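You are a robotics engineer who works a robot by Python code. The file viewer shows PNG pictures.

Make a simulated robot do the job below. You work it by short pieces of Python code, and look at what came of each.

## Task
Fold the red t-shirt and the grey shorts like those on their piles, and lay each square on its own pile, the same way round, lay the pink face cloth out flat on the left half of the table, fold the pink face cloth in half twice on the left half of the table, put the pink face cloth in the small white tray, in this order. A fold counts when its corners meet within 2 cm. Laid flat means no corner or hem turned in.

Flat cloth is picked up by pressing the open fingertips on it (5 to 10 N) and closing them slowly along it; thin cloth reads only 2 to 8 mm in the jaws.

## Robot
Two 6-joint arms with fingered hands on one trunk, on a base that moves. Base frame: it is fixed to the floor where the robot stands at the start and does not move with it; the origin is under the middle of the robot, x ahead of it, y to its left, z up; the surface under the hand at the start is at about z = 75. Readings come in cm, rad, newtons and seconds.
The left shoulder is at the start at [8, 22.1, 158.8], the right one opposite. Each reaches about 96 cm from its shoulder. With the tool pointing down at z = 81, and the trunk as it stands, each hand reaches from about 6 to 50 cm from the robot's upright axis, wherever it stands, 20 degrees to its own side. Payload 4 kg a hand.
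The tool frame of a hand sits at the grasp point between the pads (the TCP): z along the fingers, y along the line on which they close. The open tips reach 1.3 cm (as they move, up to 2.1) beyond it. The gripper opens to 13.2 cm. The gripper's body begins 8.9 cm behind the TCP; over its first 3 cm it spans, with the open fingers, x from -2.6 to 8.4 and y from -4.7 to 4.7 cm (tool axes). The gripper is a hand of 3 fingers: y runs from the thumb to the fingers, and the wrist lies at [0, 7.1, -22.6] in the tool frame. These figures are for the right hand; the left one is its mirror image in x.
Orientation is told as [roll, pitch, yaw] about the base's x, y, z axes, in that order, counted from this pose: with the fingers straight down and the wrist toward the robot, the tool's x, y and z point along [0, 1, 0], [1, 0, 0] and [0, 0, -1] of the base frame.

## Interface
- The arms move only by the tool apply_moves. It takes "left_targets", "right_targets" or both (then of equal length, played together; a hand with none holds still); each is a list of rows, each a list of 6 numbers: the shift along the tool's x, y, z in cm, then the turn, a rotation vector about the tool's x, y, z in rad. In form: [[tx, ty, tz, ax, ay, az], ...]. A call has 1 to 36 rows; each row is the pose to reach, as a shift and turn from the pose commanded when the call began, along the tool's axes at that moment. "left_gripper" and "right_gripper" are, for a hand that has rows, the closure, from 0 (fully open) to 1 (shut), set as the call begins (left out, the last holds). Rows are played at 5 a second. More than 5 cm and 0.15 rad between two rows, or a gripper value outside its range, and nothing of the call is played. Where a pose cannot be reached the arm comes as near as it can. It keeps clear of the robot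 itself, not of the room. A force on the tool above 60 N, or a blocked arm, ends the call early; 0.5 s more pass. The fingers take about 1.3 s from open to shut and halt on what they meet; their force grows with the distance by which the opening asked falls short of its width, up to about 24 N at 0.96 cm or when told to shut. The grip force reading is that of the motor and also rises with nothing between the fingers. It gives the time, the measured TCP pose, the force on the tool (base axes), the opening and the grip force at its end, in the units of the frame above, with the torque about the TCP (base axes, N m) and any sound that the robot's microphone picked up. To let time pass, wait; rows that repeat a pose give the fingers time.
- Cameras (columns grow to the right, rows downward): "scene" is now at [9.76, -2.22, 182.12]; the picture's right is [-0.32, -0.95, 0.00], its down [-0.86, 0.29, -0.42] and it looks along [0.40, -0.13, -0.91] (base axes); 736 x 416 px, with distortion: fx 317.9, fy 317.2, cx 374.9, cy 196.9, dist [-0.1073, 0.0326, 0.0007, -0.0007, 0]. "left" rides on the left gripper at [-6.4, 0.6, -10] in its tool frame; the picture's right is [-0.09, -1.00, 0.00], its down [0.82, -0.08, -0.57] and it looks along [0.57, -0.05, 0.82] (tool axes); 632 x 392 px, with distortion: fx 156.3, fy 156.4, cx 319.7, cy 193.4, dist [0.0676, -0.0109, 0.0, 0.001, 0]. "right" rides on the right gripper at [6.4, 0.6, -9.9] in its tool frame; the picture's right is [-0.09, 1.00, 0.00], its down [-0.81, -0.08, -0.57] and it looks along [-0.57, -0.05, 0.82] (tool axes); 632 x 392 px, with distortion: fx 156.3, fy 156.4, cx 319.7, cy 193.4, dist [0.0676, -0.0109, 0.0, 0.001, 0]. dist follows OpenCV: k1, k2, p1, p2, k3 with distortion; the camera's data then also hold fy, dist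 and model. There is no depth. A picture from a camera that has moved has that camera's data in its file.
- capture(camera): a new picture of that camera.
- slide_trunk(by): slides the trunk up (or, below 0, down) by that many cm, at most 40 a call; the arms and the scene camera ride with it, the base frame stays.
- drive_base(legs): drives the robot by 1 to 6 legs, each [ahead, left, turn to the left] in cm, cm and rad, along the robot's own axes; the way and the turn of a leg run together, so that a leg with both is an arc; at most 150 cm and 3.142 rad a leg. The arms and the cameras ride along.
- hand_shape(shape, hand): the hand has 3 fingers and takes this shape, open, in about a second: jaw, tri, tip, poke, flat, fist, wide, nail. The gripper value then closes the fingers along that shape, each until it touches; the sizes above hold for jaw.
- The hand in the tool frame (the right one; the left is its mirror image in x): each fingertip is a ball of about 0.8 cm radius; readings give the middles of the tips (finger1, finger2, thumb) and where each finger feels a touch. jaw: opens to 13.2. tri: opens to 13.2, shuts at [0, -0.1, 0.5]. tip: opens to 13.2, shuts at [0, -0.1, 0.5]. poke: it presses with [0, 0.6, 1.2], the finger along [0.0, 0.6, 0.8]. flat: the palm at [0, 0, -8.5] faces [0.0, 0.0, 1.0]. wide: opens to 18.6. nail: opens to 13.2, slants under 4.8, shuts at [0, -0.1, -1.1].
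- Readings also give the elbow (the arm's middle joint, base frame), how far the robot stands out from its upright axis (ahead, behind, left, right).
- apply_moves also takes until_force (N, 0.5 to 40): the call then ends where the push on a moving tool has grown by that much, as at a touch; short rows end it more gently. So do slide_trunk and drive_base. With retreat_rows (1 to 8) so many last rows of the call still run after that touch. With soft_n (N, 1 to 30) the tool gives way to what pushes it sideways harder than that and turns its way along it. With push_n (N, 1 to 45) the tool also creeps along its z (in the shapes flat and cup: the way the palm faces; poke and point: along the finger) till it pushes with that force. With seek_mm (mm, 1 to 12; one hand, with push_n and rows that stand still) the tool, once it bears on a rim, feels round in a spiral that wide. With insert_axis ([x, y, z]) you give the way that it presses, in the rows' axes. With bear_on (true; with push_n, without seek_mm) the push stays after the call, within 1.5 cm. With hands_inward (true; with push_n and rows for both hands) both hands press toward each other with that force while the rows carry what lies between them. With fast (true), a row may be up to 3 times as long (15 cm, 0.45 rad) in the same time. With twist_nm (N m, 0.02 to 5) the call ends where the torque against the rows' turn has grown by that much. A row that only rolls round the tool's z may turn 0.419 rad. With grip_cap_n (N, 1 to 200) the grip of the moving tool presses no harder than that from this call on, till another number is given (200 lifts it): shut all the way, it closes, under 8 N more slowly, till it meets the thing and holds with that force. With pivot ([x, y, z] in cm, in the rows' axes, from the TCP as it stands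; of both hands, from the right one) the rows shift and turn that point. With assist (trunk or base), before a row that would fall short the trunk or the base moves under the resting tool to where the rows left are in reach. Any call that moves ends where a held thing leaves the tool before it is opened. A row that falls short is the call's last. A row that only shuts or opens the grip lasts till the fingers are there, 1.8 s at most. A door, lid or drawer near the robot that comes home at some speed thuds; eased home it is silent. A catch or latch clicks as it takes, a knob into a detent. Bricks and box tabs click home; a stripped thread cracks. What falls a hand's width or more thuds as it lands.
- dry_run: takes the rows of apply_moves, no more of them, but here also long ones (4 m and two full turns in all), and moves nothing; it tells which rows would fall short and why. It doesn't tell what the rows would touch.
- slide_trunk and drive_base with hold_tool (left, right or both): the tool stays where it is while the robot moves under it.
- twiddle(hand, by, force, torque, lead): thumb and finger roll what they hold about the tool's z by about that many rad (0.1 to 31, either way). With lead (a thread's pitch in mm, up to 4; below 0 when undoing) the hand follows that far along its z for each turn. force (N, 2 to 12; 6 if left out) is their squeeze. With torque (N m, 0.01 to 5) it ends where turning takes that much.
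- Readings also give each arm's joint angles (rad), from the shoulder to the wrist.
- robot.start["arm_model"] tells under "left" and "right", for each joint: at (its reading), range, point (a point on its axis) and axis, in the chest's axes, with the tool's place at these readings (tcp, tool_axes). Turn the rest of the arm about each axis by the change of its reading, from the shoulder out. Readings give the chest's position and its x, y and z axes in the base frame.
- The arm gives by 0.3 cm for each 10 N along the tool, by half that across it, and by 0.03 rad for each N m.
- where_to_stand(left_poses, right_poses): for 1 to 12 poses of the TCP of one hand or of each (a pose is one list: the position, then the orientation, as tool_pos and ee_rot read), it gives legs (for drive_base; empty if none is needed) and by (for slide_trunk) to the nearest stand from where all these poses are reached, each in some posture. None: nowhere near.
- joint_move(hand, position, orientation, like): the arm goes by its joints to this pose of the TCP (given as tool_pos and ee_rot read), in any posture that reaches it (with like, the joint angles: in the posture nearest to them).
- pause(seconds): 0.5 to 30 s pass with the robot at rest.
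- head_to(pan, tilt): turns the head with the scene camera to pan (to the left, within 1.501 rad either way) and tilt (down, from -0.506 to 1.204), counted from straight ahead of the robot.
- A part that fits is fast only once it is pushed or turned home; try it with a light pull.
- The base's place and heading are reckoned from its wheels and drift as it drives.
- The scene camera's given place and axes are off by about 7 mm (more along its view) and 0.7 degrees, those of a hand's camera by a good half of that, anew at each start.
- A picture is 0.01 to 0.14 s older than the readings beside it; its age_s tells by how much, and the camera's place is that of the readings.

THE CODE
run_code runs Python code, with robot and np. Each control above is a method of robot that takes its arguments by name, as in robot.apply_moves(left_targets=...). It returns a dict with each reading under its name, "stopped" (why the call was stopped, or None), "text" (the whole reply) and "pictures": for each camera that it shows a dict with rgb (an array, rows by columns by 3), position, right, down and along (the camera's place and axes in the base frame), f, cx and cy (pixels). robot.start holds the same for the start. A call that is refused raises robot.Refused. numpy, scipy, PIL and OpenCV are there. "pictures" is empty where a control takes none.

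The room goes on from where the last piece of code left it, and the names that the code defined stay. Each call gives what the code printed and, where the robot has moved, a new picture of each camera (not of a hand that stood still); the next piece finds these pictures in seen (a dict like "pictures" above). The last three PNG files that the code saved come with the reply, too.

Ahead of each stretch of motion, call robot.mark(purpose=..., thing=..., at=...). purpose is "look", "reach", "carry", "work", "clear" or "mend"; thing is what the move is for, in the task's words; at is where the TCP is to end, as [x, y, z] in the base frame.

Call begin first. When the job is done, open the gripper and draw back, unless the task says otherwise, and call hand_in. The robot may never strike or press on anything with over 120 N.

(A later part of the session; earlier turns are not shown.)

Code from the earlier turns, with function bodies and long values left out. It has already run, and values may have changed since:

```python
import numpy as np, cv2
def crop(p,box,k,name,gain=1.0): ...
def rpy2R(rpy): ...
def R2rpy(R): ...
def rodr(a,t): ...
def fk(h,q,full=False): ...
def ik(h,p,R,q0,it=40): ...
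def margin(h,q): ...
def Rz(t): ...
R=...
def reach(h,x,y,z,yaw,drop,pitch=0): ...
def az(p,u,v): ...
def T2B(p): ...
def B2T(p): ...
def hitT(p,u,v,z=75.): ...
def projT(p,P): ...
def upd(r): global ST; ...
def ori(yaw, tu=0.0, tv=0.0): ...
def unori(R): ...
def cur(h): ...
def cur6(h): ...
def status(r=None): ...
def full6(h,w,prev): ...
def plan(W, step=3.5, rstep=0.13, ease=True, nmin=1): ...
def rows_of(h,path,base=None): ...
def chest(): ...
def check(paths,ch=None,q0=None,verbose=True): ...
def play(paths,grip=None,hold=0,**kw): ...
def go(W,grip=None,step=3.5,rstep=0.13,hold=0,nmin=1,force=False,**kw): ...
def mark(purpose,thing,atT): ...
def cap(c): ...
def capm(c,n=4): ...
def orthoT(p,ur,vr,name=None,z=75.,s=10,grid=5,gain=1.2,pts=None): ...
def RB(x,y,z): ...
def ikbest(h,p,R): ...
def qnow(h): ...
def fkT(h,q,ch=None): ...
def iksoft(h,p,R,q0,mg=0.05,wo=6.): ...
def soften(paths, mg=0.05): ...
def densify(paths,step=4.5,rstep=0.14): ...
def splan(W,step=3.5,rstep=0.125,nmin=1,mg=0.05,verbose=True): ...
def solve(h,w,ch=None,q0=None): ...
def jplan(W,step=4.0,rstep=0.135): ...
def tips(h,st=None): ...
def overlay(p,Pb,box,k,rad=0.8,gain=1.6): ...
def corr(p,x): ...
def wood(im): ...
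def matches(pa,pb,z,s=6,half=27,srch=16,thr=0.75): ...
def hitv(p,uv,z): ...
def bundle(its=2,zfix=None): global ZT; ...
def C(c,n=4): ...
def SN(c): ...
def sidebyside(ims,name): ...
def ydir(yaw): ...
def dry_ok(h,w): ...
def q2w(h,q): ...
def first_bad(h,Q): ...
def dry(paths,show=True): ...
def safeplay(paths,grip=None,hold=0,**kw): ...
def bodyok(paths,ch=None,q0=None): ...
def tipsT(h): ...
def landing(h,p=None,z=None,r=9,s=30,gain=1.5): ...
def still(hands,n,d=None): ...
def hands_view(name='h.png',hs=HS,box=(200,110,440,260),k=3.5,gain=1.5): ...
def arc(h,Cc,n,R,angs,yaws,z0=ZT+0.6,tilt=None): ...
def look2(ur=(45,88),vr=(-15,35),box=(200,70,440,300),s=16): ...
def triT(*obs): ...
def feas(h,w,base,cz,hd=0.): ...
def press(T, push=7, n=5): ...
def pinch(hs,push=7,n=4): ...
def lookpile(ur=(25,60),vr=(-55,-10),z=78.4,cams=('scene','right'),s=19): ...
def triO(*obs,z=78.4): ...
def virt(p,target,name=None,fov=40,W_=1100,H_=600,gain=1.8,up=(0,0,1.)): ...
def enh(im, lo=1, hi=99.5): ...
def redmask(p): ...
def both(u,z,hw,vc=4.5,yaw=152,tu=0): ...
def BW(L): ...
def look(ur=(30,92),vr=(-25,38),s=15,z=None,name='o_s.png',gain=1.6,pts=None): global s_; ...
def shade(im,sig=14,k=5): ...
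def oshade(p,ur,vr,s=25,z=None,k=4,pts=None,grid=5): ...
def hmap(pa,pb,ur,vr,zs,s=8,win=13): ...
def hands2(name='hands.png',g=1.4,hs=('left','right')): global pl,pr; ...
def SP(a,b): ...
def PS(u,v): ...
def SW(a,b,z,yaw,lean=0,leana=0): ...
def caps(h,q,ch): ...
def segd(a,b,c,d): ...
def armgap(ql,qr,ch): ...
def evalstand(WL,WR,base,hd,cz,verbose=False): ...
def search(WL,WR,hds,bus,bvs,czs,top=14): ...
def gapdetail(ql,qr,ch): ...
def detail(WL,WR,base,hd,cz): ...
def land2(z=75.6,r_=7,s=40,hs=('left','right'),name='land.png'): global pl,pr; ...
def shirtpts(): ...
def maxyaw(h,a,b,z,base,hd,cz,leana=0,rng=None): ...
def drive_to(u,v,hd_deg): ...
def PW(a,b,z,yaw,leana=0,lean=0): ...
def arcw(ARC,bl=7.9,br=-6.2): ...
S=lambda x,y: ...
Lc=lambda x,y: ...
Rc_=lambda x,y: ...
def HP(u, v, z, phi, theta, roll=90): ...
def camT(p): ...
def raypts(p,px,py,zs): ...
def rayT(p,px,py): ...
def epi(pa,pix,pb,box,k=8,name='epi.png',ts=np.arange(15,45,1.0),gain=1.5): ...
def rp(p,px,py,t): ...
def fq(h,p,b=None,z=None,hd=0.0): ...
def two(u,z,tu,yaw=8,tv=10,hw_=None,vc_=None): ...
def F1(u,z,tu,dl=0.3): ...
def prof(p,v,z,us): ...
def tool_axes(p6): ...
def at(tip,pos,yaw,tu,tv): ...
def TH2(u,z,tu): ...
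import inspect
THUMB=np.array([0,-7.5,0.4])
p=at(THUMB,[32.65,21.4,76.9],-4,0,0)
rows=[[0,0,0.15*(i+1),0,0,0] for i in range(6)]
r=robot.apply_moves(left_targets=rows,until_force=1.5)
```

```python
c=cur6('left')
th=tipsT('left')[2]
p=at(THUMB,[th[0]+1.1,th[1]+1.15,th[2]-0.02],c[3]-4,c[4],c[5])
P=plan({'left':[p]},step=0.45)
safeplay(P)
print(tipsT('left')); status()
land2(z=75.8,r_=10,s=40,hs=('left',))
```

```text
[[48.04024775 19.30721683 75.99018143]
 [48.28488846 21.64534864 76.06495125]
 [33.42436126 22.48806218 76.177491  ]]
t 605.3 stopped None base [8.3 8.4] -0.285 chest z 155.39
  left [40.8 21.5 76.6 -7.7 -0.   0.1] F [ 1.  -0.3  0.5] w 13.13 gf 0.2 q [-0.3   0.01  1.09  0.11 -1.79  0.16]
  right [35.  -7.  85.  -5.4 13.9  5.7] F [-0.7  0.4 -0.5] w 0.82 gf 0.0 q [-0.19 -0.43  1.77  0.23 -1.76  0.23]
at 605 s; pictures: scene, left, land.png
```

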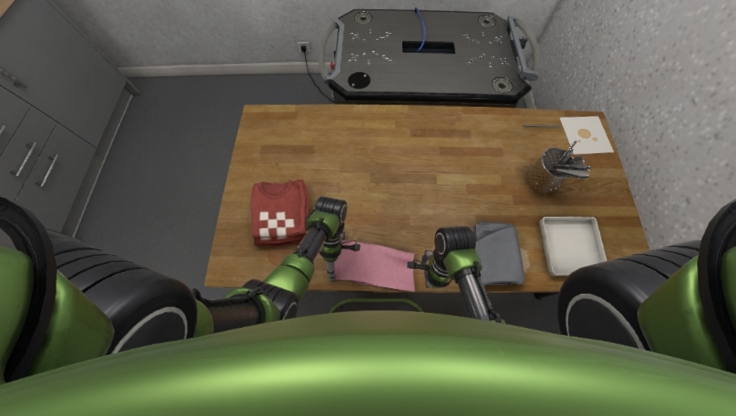

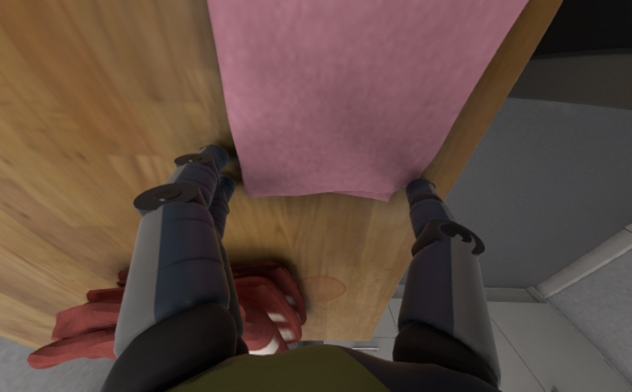

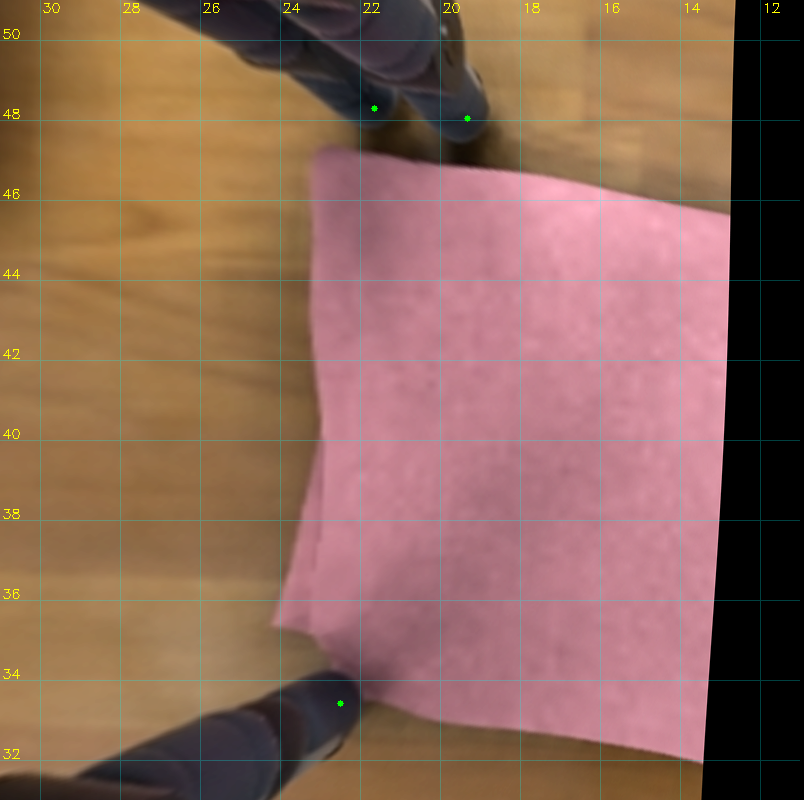

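```python
c=cur6('left')
p1=[c[0]-0.1,c[1]-0.1,c[2]+1.3,c[3],0,0]
p2=[c[0]-0.8,c[1]-0.5,c[2]+1.3,c[3]+2,0,0]
mark('mend','pink face cloth, square the top left corner',p2[:3])
P=plan({'left':[p1,p2]},step=0.7)
safeplay(P)
print(tipsT('left')); status()
land2(z=76.3,r_=10,s=40,hs=('left',))
hands2(hs=('left',))
```

```text
[[47.63176922 19.04873628 77.30866512]
 [47.81054302 21.39275753 77.38550445]
 [32.93191144 21.81903847 77.43753363]]
t 606.5 stopped None base [8.3 8.4] -0.285 chest z 155.39
  left [40.4 21.  77.9 -6.1  0.2  0.2] F [-0.4  0.1  0.5] w 13.15 gf 0.1 q [-0.32 -0.03  1.18  0.14 -1.83  0.21]
  right [35.  -7.  85.  -5.4 13.9  5.7] F [-0.1 -0.  -0.1] w 0.82 gf 0.1 q [-0.19 -0.43  1.77  0.23 -1.76  0.23]
at 607 s; pictures: scene, left, land.png, hands.png
```

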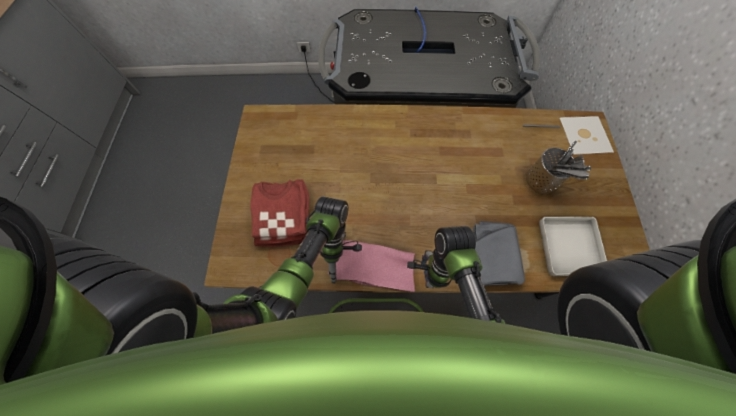

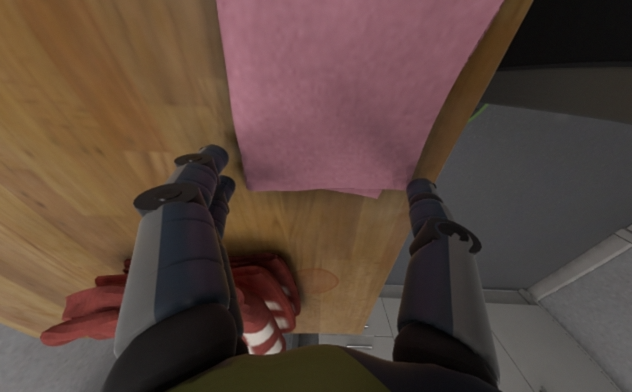

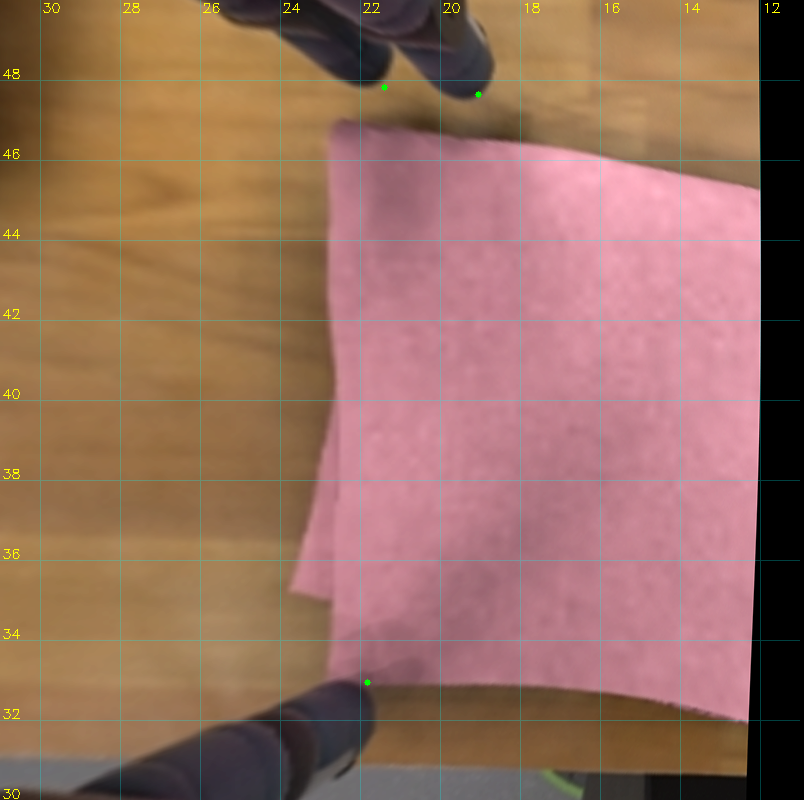

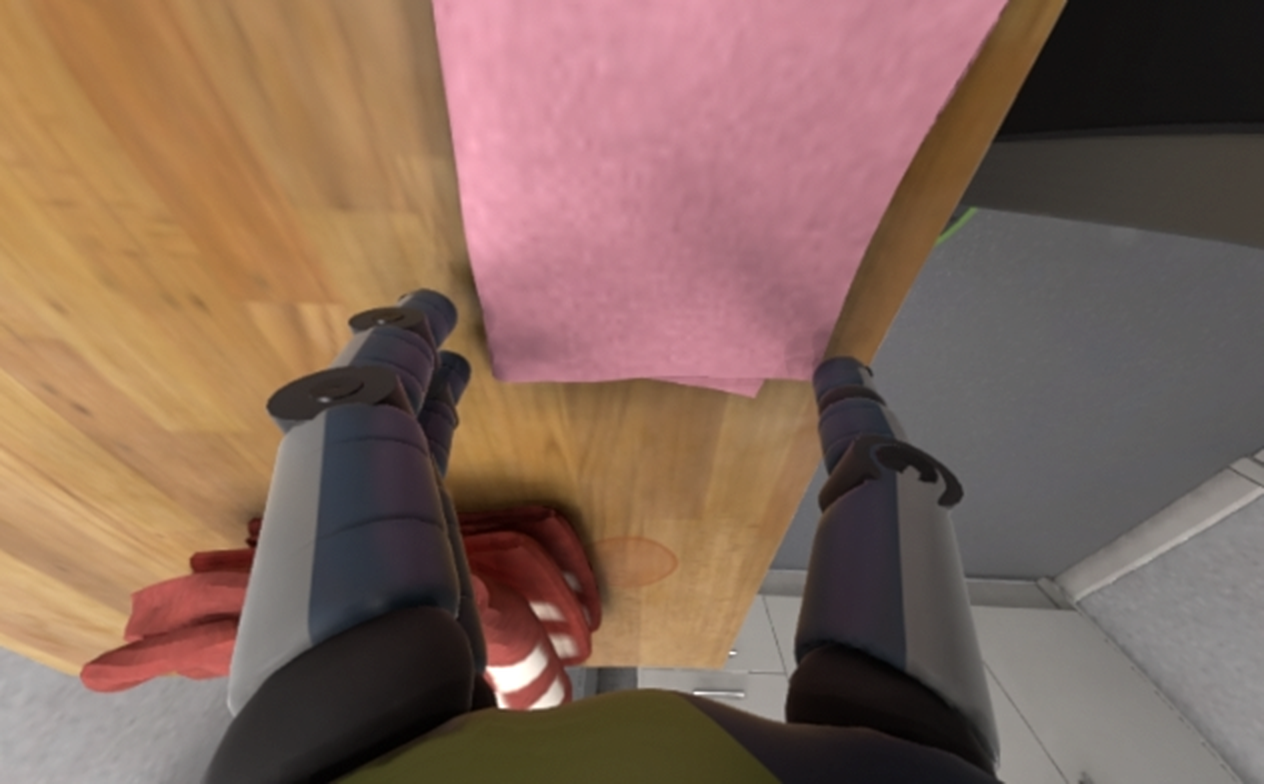

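```python
r=robot.hand_shape(shape='wide',hand='left'); upd(r)
print(tipsT('left'))
c=cur6('left')
p=[39.6,21.0,77.3,-6,0,0]
P=plan({'left':[p]},step=0.5)
safeplay(P,grip={'left':0.22},hold=1)
print(tipsT('left')); status()
land2(z=76.3,r_=10,s=40,hs=('left',))
```

```text
[[50.39564325 18.74017436 79.02656411]
 [50.66731746 21.10466134 79.04372404]
 [30.10966819 22.12479467 79.229693  ]]
[[47.33157601 18.9744918  77.23296007]
 [47.55070194 21.33404339 77.13346086]
 [31.05562169 21.92105561 77.33130907]]
t 608.6 stopped None base [8.3 8.4] -0.285 chest z 155.39
  left [39.4 21.  77.2 -5.8  0.  -0.2] F [ 0.2 -0.  -0.7] w 14.89 gf 3.9 q [-0.32 -0.04  1.17  0.15 -1.81  0.21]
  right [35.  -7.  85.  -5.4 13.9  5.7] F [-0.9 -0.4 -0.3] w 0.82 gf 0.1 q [-0.19 -0.43  1.77  0.23 -1.76  0.23]
at 609 s; pictures: scene, left, land.png
```

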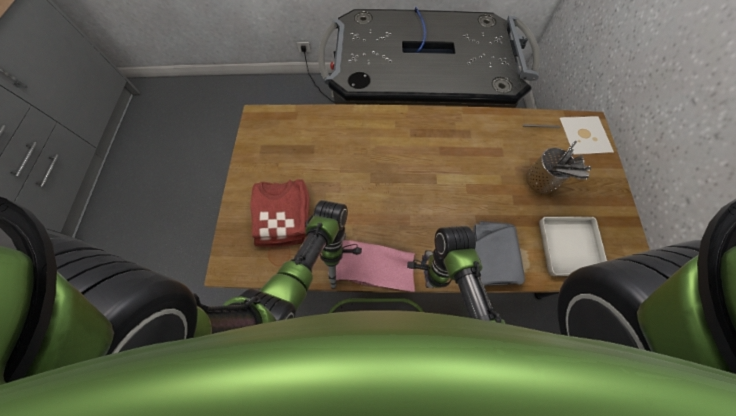

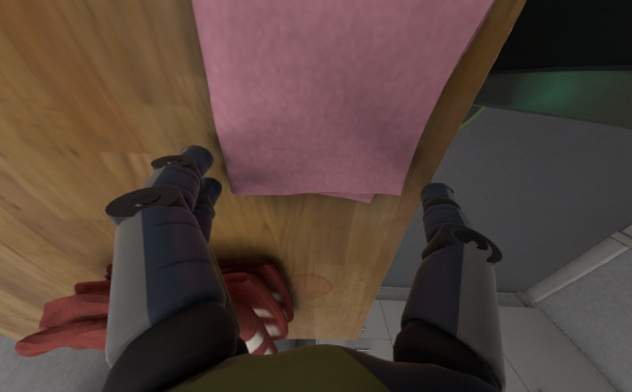

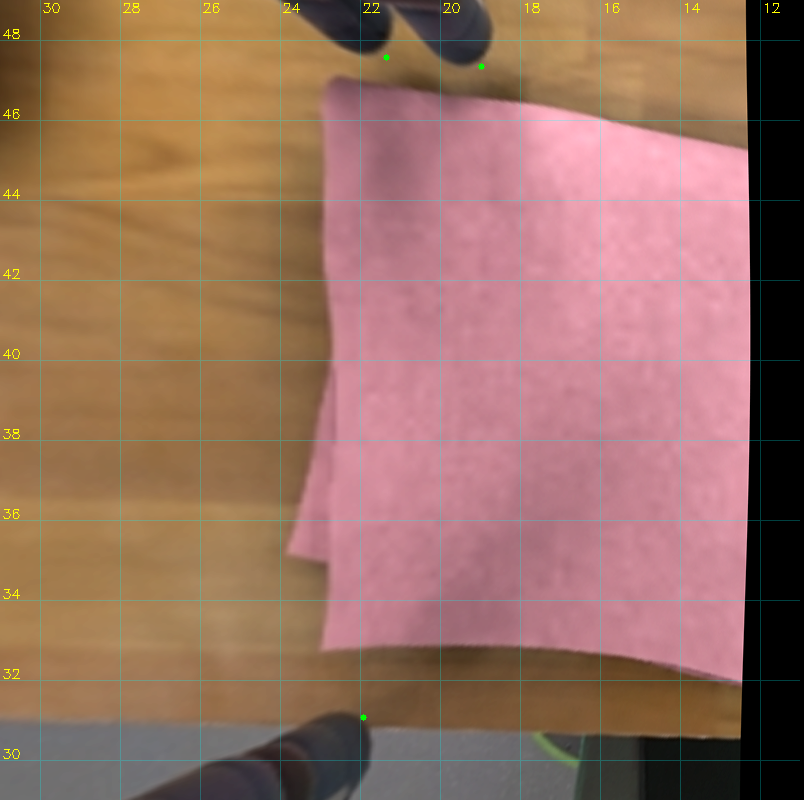

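```python
mark('work','pink face cloth, square the top left corner',[40.5,21.3,76.6])
P=plan({'left':[[39.85,21.0,76.3,-6,0,0]]},step=0.4)
safeplay(P,grip={'left':0.265})
print(tipsT('left'))
P=plan({'left':[[40.5,21.3,76.5,-8.3,0,0]]},step=0.3)
safeplay(P,grip={'left':0.31})
print(tipsT('left')); status()
land2(z=76.3,r_=10,s=40,hs=('left',))
hands2(hs=('left',))
```

```text
[[47.22765096 19.06221754 75.99724339]
 [47.63759161 21.32230335 75.96790359]
 [32.22934298 21.81911225 76.15752212]]
[[47.31941271 18.90365703 75.81350214]
 [47.694359   21.26434867 75.76822232]
 [33.99449571 22.05208417 75.82316219]]
t 611.1 stopped None base [8.3 8.4] -0.285 chest z 155.38
  left [40.6 21.1 76.4 -8.3 -0.1  0.1] F [-0.1  0.1 -0.3] w 12.52 gf 1.4 q [-0.32  0.01  1.09  0.12 -1.79  0.16]
  right [35.  -7.  85.  -5.4 13.9  5.7] F [-0.8  0.4  0.2] w 0.82 gf 0.0 q [-0.19 -0.43  1.77  0.23 -1.76  0.23]
at 611 s; pictures: scene, left, land.png, hands.png
```

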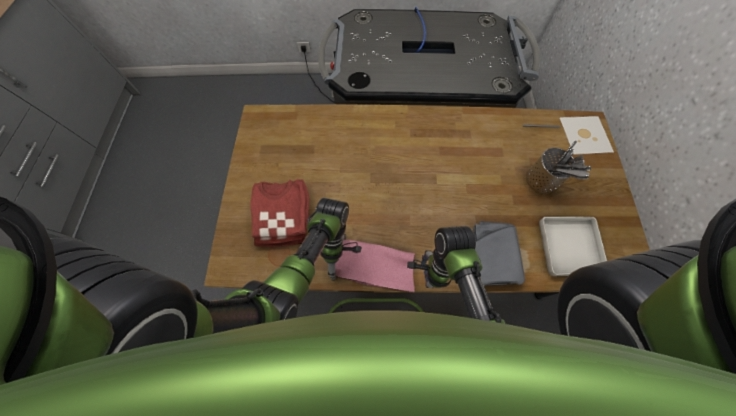

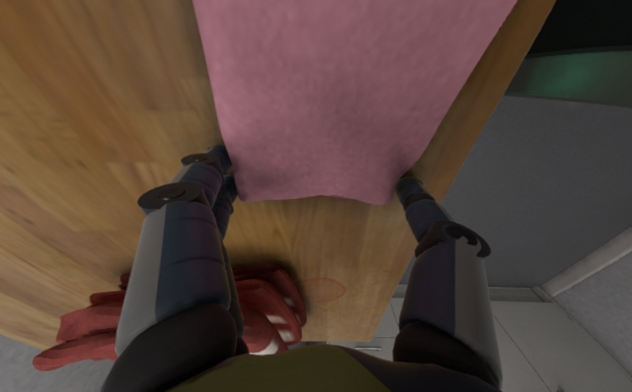

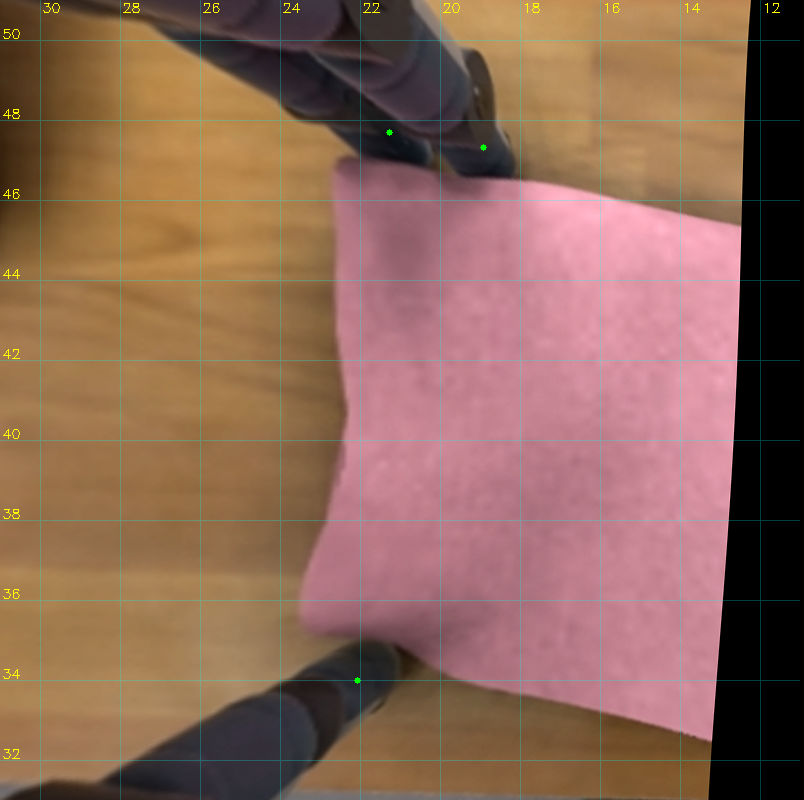

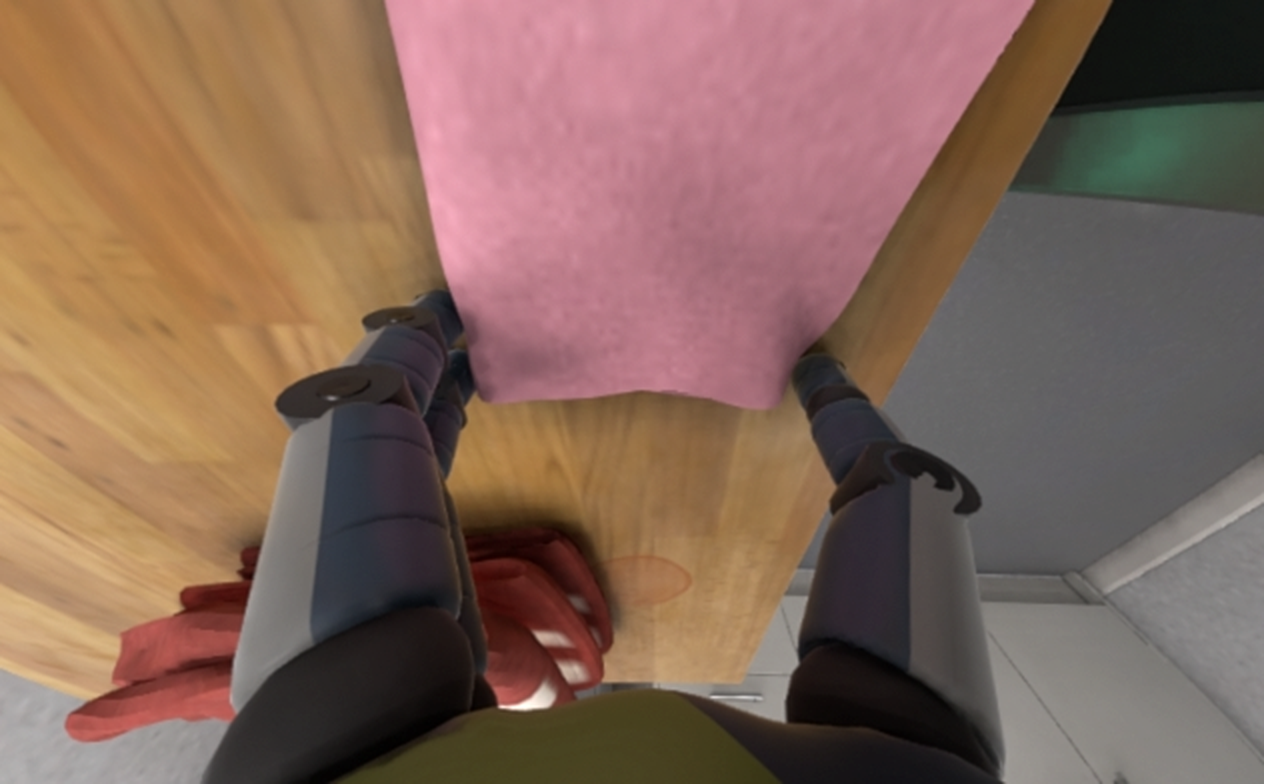

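```python
mark('clear','pink face cloth',[40,21,80])
c=cur6('left')
P=plan({'left':[[40.0,21.1,76.6,-8,0,0],[39.6,21.1,80,-8,0,0]]},step=1.0)
safeplay(P,grip={'left':0.22})
print(tipsT('left')); status()
land2(z=76.2,r_=10,s=40,hs=('left',))
hands2(hs=('left',))
```

```text
[[47.47273002 18.79076513 79.90120046]
 [47.81548996 21.20648482 79.95610024]
 [31.53434808 22.38139861 79.94628039]]
t 613.1 stopped None base [8.3 8.4] -0.285 chest z 155.39
  left [39.6 21.2 80.  -8.3 -0.1  0.1] F [-0.4 -0.6 -0.2] w 14.51 gf 0.0 q [-0.33 -0.08  1.3   0.13 -1.91  0.19]
  right [35.  -7.  85.  -5.4 13.9  5.7] F [0.5 0.4 0.2] w 0.82 gf 0.1 q [-0.19 -0.43  1.77  0.23 -1.76  0.23]
at 613 s; pictures: scene, left, land.png, hands.png
```

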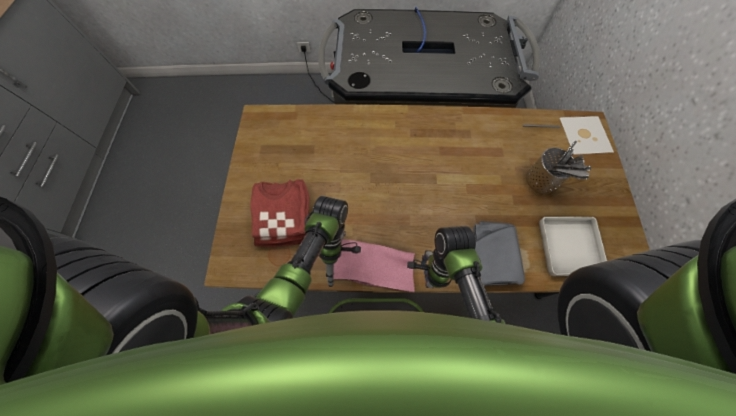

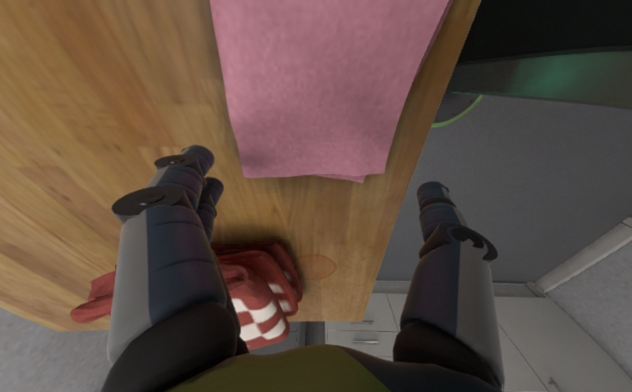

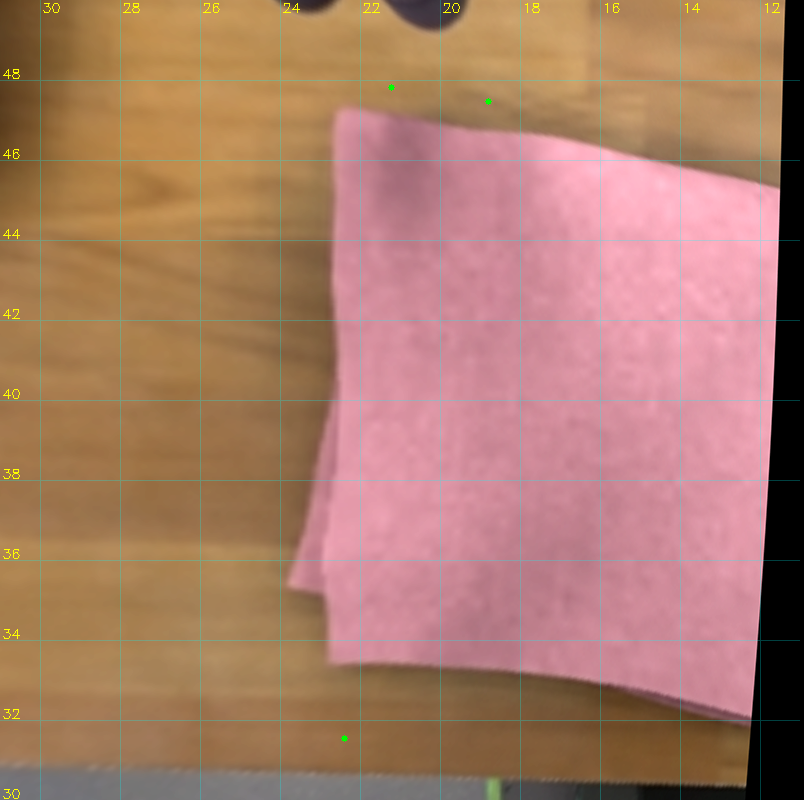

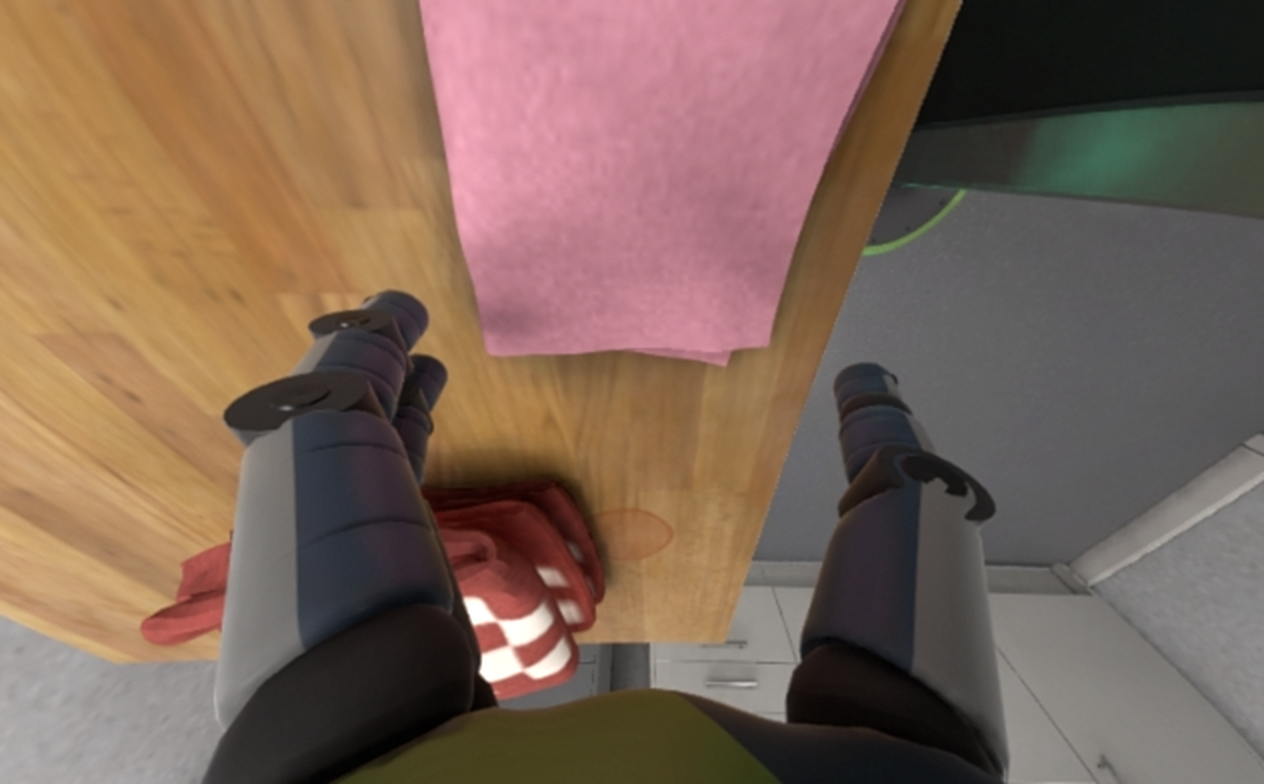

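```python
np.set_printoptions(precision=2,suppress=True,linewidth=150)
for a in [(0,90,0),(0,70,0),(-60,75,0),(-60,0,0),(-60,-25,0),(-60,75,180)]:
    p=HP(30,20,76,*a); print(a,np.round(p,1)); print(np.round(tool_axes(p),2))
print(fq('left',HP(28.2,21.5,76,0,75,0),(2,-3),150))
print(feas.__doc__, fq.__doc__, plan.__doc__)
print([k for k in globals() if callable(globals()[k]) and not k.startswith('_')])
```

```text
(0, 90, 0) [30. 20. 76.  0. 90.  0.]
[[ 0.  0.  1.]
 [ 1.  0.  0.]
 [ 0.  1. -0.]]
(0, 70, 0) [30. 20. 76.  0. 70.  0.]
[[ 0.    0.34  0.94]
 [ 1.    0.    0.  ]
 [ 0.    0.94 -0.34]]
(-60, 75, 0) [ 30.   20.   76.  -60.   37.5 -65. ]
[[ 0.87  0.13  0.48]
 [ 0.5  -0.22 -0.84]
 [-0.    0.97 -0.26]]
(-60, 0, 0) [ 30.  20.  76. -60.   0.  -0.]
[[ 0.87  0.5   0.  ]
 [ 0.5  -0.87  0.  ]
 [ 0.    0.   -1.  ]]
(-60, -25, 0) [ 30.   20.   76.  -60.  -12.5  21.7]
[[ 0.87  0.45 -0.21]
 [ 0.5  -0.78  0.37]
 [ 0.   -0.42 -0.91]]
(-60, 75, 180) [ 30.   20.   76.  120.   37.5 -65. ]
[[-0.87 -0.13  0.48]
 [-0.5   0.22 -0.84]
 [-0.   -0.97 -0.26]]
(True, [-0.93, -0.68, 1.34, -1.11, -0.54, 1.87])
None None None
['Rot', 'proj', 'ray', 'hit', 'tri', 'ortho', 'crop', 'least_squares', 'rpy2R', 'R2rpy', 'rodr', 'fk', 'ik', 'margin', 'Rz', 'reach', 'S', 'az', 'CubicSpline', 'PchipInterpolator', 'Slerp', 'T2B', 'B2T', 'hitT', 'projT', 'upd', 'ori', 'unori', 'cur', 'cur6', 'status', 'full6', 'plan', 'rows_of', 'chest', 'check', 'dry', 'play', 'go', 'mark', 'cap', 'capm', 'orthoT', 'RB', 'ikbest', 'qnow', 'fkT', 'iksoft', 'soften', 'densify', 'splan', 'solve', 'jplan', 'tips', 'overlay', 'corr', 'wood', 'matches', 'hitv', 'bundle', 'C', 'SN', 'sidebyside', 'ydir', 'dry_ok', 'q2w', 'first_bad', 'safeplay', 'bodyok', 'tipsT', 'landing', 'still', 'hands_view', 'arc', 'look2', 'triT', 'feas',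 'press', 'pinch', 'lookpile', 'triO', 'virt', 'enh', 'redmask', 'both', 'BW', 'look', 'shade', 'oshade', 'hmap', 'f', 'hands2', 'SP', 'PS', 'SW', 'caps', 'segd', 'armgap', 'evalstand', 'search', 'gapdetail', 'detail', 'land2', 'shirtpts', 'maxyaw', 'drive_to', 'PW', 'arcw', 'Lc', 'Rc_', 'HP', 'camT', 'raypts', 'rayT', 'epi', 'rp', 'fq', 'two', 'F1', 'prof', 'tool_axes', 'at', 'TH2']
at 613 s; pictures: none, as the robot has not moved
```

```python
import itertools
def keyposes(phi,roll):
    d=np.array([np.cos(np.radians(phi)),np.sin(np.radians(phi))])
    s=np.array([28.0,19.5])
    K={}
    K['A']=HP(28.2,21.5,76,0,72,0)
    K['B']=HP(s[0],s[1],75,phi,72,roll)
    m=s+d*12; K['M']=HP(m[0],m[1],88,phi,25,roll)
    e=s+d*24; K['C0']=HP(e[0],e[1],78,phi,0,roll); K['C25']=HP(e[0],e[1],78,phi,-25,roll);K['C40']=HP(e[0],e[1],78,phi,-40,roll)
    return K
for phi in (-65,-80):
  for roll in (0,180):
    K=keyposes(phi,roll)
    print('phi',phi,'roll',roll)
    for bu,bv,cz in itertools.product((-6,1,8),(-12,-4,4),(140,148,155)):
        res={k:fq('left',p,(bu,bv),cz) for k,p in K.items()}
        ok=''.join(k+' ' for k,v in res.items() if v[0])
        if sum(v[0] for v in res.values())>=5: print('  ',bu,bv,cz,ok, 'B',res['B'][1],'C25',res['C25'][1])
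```

```text
phi -65 roll 0
phi -65 roll 180
   -6 -12 155 A M C0 C25 C40  B [1.11, 0.21, 0.44, 1.13, -2.01, 0.57] C25 [-0.39, 0.19, 0.97, 0.21, -0.98, 2.29]
   -6 4 140 A M C0 C25 C40  B [0.74, -0.1, 0.89, 1.65, -2.01, 0.87] C25 [-0.69, 0.3, 1.28, 0.12, -1.34, 2.69]
   1 -12 155 A M C0 C25 C40  B [1.32, 0.12, 0.58, 0.96, -2.01, 0.55] C25 [-0.46, -0.01, 1.21, 0.19, -1.01, 2.39]
   1 4 140 A M C0 C25 C40  B [1.07, -0.2, 0.99, 1.41, -2.01, 0.85] C25 [-0.8, 0.15, 1.48, 0.09, -1.38, 2.8]
   1 4 148 A M C0 C25 C40  B [1.03, 0.02, 0.46, 1.18, -2.01, 0.46] C25 [-0.8, 0.19, 1.19, 0.1, -1.14, 2.77]
phi -80 roll 0
phi -80 roll 180
   -6 -12 155 A M C0 C25 C40  B [1.01, 0.18, 0.6, 1.07, -2.01, 0.66] C25 [-0.51, 0.03, 1.17, 0.23, -1.05, 2.16]
   -6 4 140 A M C0 C25 C40  B [0.66, 0.08, 0.68, 1.5, -2.01, 0.84] C25 [-0.83, 0.2, 1.42, 0.14, -1.4, 2.56]
   -6 4 148 A M C0 C25 C40  B [0.66, 0.14, 0.47, 1.38, -2.01, 0.64] C25 [-0.83, 0.25, 1.12, 0.16, -1.15, 2.52]
   1 -12 155 A M C0 C25 C40  B [1.18, 0.23, 0.46, 0.75, -2.01, 0.43] C25 [-0.63, -0.13, 1.34, 0.21, -1.03, 2.29]
   1 4 140 A M C0 C25 C40  B [0.89, -0.07, 0.86, 1.34, -2.01, 0.84] C25 [-0.95, 0.08, 1.57, 0.12, -1.41, 2.69]
   1 4 148 A M C0 C25 C40  B [0.85, 0.09, 0.43, 1.13, -2.01, 0.5] C25 [-0.95, 0.11, 1.29, 0.12, -1.17, 2.66]
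   1 4 155 A M C0 C25 C40  B [0.86, 0.02, 0.53, 1.1, -2.01, 0.49] C25 [-0.95, 0.2, 0.95, 0.14, -0.92, 2.63]
at 613 s; pictures: none, as the robot has not moved
```

```python
def leanrange(h,pos,phi,roll,b,cz,hd=0.0):
    ok=[t for t in range(-60,100,5) if fq(h,HP(pos[0],pos[1],pos[2],phi,t,roll),b,cz,hd)[0]]
    if not ok: return None
    segs=[];s=ok[0];pv=ok[0]
    for t in ok[1:]:
        if t-pv>5: segs.append((s,pv)); s=t
        pv=t
    segs.append((s,pv)); return segs
for phi in (-65,-90):
  d=np.array([np.cos(np.radians(phi)),np.sin(np.radians(phi))]); s=np.array([28.0,19.5]); e=s+24*d
  for roll in (0,180):
    print('phi',phi,'roll',roll)
    for bu,bv,cz in itertools.product((-6,4),(-18,-6,6),(142,154)):
        print('  ',bu,bv,cz,'start',leanrange('left',[*s,75],phi,roll,(bu,bv),cz),'end',leanrange('left',[*e,78],phi,roll,(bu,bv),cz))
```

```text
phi -65 roll 0
   -6 -18 142 start [(-25, 90)] end [(10, 95)]
   -6 -18 154 start [(-30, -20), (-10, 60)] end [(-15, -10), (0, 80)]
   -6 -6 142 start [(-10, 95)] end [(15, 95)]
   -6 -6 154 start [(-10, 75)] end [(5, 85)]
   -6 6 142 start [(10, 50), (70, 95)] end [(15, 95)]
   -6 6 154 start [(-20, -20), (-10, 80)] end [(15, 80)]
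   4 -18 142 start [(-35, -20), (25, 95)] end [(10, 40), (70, 95)]
   4 -18 154 start [(-25, 65)] end [(-30, -25), (-15, 90)]
   4 -6 142 start [(-5, 15), (65, 95)] end [(20, 95)]
   4 -6 154 start [(-25, 15), (40, 80)] end [(-10, 90)]
   4 6 142 start [(10, 45), (95, 95)] end [(20, 95)]
   4 6 154 start [(-20, 45), (65, 85)] end [(0, 90)]
phi -65 roll 180
   -6 -18 142 start [(-60, 25)] end [(-60, 75)]
   -6 -18 154 start [(-60, 25)] end [(-50, 45)]
   -6 -6 142 start [(-60, 45)] end [(-60, 80)]
   -6 -6 154 start [(-60, 40)] end [(-35, 50)]
   -6 6 142 start [(-60, 15), (35, 65)] end [(-45, 75)]
   -6 6 154 start [(-55, 45)] end [(-20, 45)]
   4 -18 142 start [(-60, -55), (-10, 5)] end [(-60, 5), (35, 65)]
   4 -18 154 start [(-60, 30)] end [(-60, 55)]
   4 -6 142 start [(-60, -20)] end [(-60, 85)]
   4 -6 154 start [(-60, -20), (5, 45)] end [(-50, 55)]
   4 6 142 start [(-60, 10)] end [(-55, 85)]
   4 6 154 start [(-60, 10), (30, 50)] end [(-35, 55)]
phi -90 roll 0
   -6 -18 142 start [(-60, -25)] end [(90, 95)]
   -6 -18 154 start [(-40, -15)] end [(-35, -15)]
   -6 -6 142 start [(-35, -25), (90, 95)] end [(90, 95)]
   -6 -6 154 start [(-35, -15)] end [(-20, -20)]
   -6 6 142 start [(90, 95)] end [(90, 95)]
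   -6 6 154 start [(-25, -15)] end [(10, 10)]
   4 -18 142 start [(-55, -20)] end [(90, 95)]
   4 -18 154 start [(-50, -10)] end [(-15, -15), (90, 90)]
   4 -6 142 start [(-20, -20), (90, 95)] end [(90, 95)]
   4 -6 154 start [(-45, -10)] end [(90, 90)]
   4 6 142 start [(90, 95)] end [(90, 95)]
   4 6 154 start [(-35, -10)] end [(-10, -10), (5, 5), (15, 25), (90, 90)]
phi -90 roll 180
   -6 -18 142 start [(-60, 0)] end [(-60, 45)]
   -6 -18 154 start [(-60, 20)] end [(-60, 45)]
   -6 -6 142 start [(-60, 20)] end [(-60, 75)]
   -6 -6 154 start [(-60, 30)] end [(-55, 50)]
   -6 6 142 start [(-60, 45)] end [(-55, 75)]
   -6 6 154 start [(-60, 40)] end [(-35, 45)]
   4 -18 142 start [(-60, -55), (-10, -5)] end [(-60, 10)]
   4 -18 154 start [(-60, 25)] end [(-60, 10), (20, 45)]
   4 -6 142 start [(-60, -20)] end [(-60, 70)]
   4 -6 154 start [(-60, -20), (-5, 40)] end [(-60, 55)]
   4 6 142 start [(-60, 10)] end [(-60, 85)]
   4 6 154 start [(-60, 45)] end [(-45, 55)]
at 613 s; pictures: none, as the robot has not moved
```

```python
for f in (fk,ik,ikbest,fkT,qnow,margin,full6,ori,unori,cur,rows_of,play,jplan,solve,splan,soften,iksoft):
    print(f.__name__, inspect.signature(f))
print(chest())
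print(qnow('left'))
P=plan({'left':[[39,21,82,-8,5,0]]}); print(P)
import dis
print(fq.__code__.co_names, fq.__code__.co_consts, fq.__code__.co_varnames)
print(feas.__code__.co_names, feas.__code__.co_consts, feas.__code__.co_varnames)
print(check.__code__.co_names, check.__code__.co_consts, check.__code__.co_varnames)
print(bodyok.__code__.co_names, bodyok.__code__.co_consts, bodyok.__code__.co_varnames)
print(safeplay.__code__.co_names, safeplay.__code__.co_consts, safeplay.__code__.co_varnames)
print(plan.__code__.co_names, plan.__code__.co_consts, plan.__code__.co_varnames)
```

```text
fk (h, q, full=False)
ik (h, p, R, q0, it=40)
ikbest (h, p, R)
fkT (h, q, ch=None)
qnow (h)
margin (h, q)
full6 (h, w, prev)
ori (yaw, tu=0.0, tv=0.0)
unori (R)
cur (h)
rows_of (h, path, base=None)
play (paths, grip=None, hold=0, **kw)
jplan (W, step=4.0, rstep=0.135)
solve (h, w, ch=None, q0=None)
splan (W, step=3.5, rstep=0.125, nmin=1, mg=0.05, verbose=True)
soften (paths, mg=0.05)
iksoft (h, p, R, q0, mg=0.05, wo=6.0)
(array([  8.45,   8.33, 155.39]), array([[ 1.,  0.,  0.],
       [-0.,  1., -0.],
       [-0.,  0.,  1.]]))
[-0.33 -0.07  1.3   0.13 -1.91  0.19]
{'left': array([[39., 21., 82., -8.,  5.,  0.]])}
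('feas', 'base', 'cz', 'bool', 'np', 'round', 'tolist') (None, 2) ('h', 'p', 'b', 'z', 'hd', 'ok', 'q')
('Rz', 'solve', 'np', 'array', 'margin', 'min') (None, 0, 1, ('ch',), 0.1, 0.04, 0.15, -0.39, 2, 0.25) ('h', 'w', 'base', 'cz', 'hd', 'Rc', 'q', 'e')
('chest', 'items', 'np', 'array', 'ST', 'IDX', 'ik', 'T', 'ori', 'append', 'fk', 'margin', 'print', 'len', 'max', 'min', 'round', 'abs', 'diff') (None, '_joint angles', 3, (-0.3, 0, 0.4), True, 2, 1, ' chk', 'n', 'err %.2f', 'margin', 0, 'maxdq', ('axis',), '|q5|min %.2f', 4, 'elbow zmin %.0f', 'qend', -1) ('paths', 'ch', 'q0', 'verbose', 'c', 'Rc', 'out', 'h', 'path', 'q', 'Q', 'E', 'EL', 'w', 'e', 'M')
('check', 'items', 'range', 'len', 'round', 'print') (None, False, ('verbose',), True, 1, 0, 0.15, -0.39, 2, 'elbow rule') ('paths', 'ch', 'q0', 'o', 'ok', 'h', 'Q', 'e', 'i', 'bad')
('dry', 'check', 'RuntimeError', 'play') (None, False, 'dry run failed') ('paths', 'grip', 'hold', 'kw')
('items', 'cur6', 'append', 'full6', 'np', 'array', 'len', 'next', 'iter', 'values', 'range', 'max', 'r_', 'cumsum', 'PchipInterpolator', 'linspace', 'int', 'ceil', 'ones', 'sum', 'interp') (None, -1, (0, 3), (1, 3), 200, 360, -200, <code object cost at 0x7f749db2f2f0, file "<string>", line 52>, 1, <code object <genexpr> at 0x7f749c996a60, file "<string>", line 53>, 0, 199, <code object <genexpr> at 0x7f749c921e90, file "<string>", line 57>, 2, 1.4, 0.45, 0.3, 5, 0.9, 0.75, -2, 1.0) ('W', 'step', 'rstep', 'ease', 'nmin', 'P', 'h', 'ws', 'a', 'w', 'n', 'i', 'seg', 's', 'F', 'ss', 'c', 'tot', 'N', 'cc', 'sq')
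at 613 s; pictures: none, as the robot has not moved
```

```python
def mkch(bu,bv,cz,hd=0.0):
    a=np.radians(hd); Rc=np.array([[np.cos(a),-np.sin(a),0],[np.sin(a),np.cos(a),0],[0,0,1.]])
    return (np.array([bu+0.15,bv,cz]),Rc)
def ikT(h,w,ch,q0):
    c,Rc=ch
    q,e=ik(h,Rc.T@(np.array(w[:3])-c),Rc.T@ori(*w[3:6]),np.array(q0,float))
    return q,e
print(ikT('left',cur6('left'),chest(),qnow('left')))
def okq(h,q,e,mg=0.05):
    return e<0.15 and margin(h,q).min()>mg and not (q[0]*(1 if True else -1)>0.15 and q[1]<-0.39) and q[2]>0.2
seeds=[np.array([-0.3,0,1.2,a,b,c]) for a in (-1.5,0,1.5) for b in (-1.3,1.0) for c in (-1.5,0,1.5)]
def allsol(h,w,ch):
    out=[]
    for s in seeds:
        q,e=ikT(h,w,ch,s)
        if okq(h,q,e) and not any(np.abs(q-o).max()<0.1 for o in out): out.append(q)
    return out
def foldpath(s,phi,roll,th0,th1,n=14,L=24,H=11,z0=75,z1=78):
    d=np.array([np.cos(np.radians(phi)),np.sin(np.radians(phi))])
    W=[]
    for t in np.linspace(0,1,n):
        a=np.pi*t; xy=np.array(s)+d*L/2*(1-np.cos(a)); z=z0+(z1-z0)*t+H*np.sin(a)
        W.append(HP(xy[0],xy[1],z,phi,th0+(th1-th0)*t,roll))
    return W
def follow(h,W,ch,q):
    Q=[]
    for w in W:
        q2,e=ikT(h,w,ch,q)
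        if not okq(h,q2,e) or (Q and np.abs(q2-q).max()>0.8): return Q,False
        q=q2;Q.append(q)
    return Q,True
import time; t0=time.time()
res=[]
for phi in (-65,):
  for roll,th0,th1 in ((0,70,-10),(180,45,-35)):
    W=foldpath([28,19.5],phi,roll,th0,th1)
    for bu,bv,cz,hd in itertools.product((-6,4,12),(-22,-12,-2,8),(146,156),(0,25)):
        ch=mkch(bu,bv,cz,hd)
        for q in allsol('left',W[0],ch):
            Q,ok=follow('left',W,ch,q)
            if ok:
                Q=np.array(Q); print(phi,roll,(bu,bv,cz,hd),'q0',Q[0],'q1',Q[-1],'minmargin %.2f'%min(margin('left',x).min() for x in Q),'q5min %.2f'%np.abs(Q[:,4]).min())
print(time.time()-t0)
```

```text
(array([-0.33, -0.06,  1.29,  0.12, -1.91,  0.18]), 0.004042482889219711)
-65 0 (-6, -22, 146, 0) q0 [ 1.1   0.28  0.72  0.41 -1.36 -2.4 ] q1 [-0.29  0.17  1.19 -0.66 -1.95 -0.9 ] minmargin 0.05 q5min 1.36
-65 0 (12, -12, 156, 25) q0 [ 0.75  0.24  0.3   0.46 -0.97 -2.66] q1 [-1.05  0.29  0.69 -0.39 -1.77 -0.43] minmargin 0.17 q5min 0.97
-65 180 (-6, -12, 146, 25) q0 [ 0.34  0.34  0.47  1.27 -1.76  0.78] q1 [-0.82  0.55  0.67  0.07 -1.15  2.37] minmargin 0.25 q5min 1.15
-65 180 (-6, -2, 146, 0) q0 [ 0.81 -0.12  1.1   1.28 -1.83  0.92] q1 [-0.63  0.35  0.98  0.05 -1.26  2.63] minmargin 0.18 q5min 1.26
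-65 180 (4, -2, 146, 25) q0 [ 0.34 -0.14  1.11  1.3  -1.8   0.93] q1 [-1.09  0.38  0.94  0.05 -1.25  2.64] minmargin 0.21 q5min 1.25
25.75674819946289
at 613 s; pictures: none, as the robot has not moved
```

```python
mark('reach','pink face cloth, left end',[40,19.3,77.5])
r=robot.hand_shape(shape='jaw',hand='left'); upd(r)
P=plan({'left':[[40.0,19.3,78.6,-10,0,0]]},step=1.0,nmin=4)
safeplay(P,grip={'left':0.76},hold=1)
print(tipsT('left'))
rows=[[0,0,0.25*(i+1),0,0,0] for i in range(8)]
r=robot.apply_moves(left_targets=rows,until_force=3.0); upd(r)
print(r['stopped']); print(tipsT('left')); status()
land2(z=76.0,r_=10,s=40,hs=('left',))
```

```text
[[42.72 17.6  78.21]
 [43.07 20.   78.19]
 [37.39 19.8  78.32]]
stopped in row 8 (left hand): the force on the tool changed by as much as was asked; the commanded pose now lies on the row's line, as far along as the tool got
[[41.95 17.74 76.65]
 [42.58 20.07 76.69]
 [37.48 19.73 76.76]]
t 617.8 stopped stopped in row 8 (left hand): the force on the tool changed by as much as was asked; the commanded pose now lies on the row's line, as far along as the tool got base [8.3 8.4] -0.285 chest z 155.38
  left [39.9 19.3 77.2 -9.8  0.3  0.3] F [-0.5  0.2  0.9] w 3.19 gf 0.0 q [-0.39 -0.    1.13  0.14 -1.8   0.21]
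  right [35.  -7.  85.  -5.4 13.9  5.7] F [0.7 0.2 0.4] w 0.82 gf 0.1 q [-0.19 -0.43  1.77  0.23 -1.76  0.23]
at 618 s; pictures: scene, left, land.png
```

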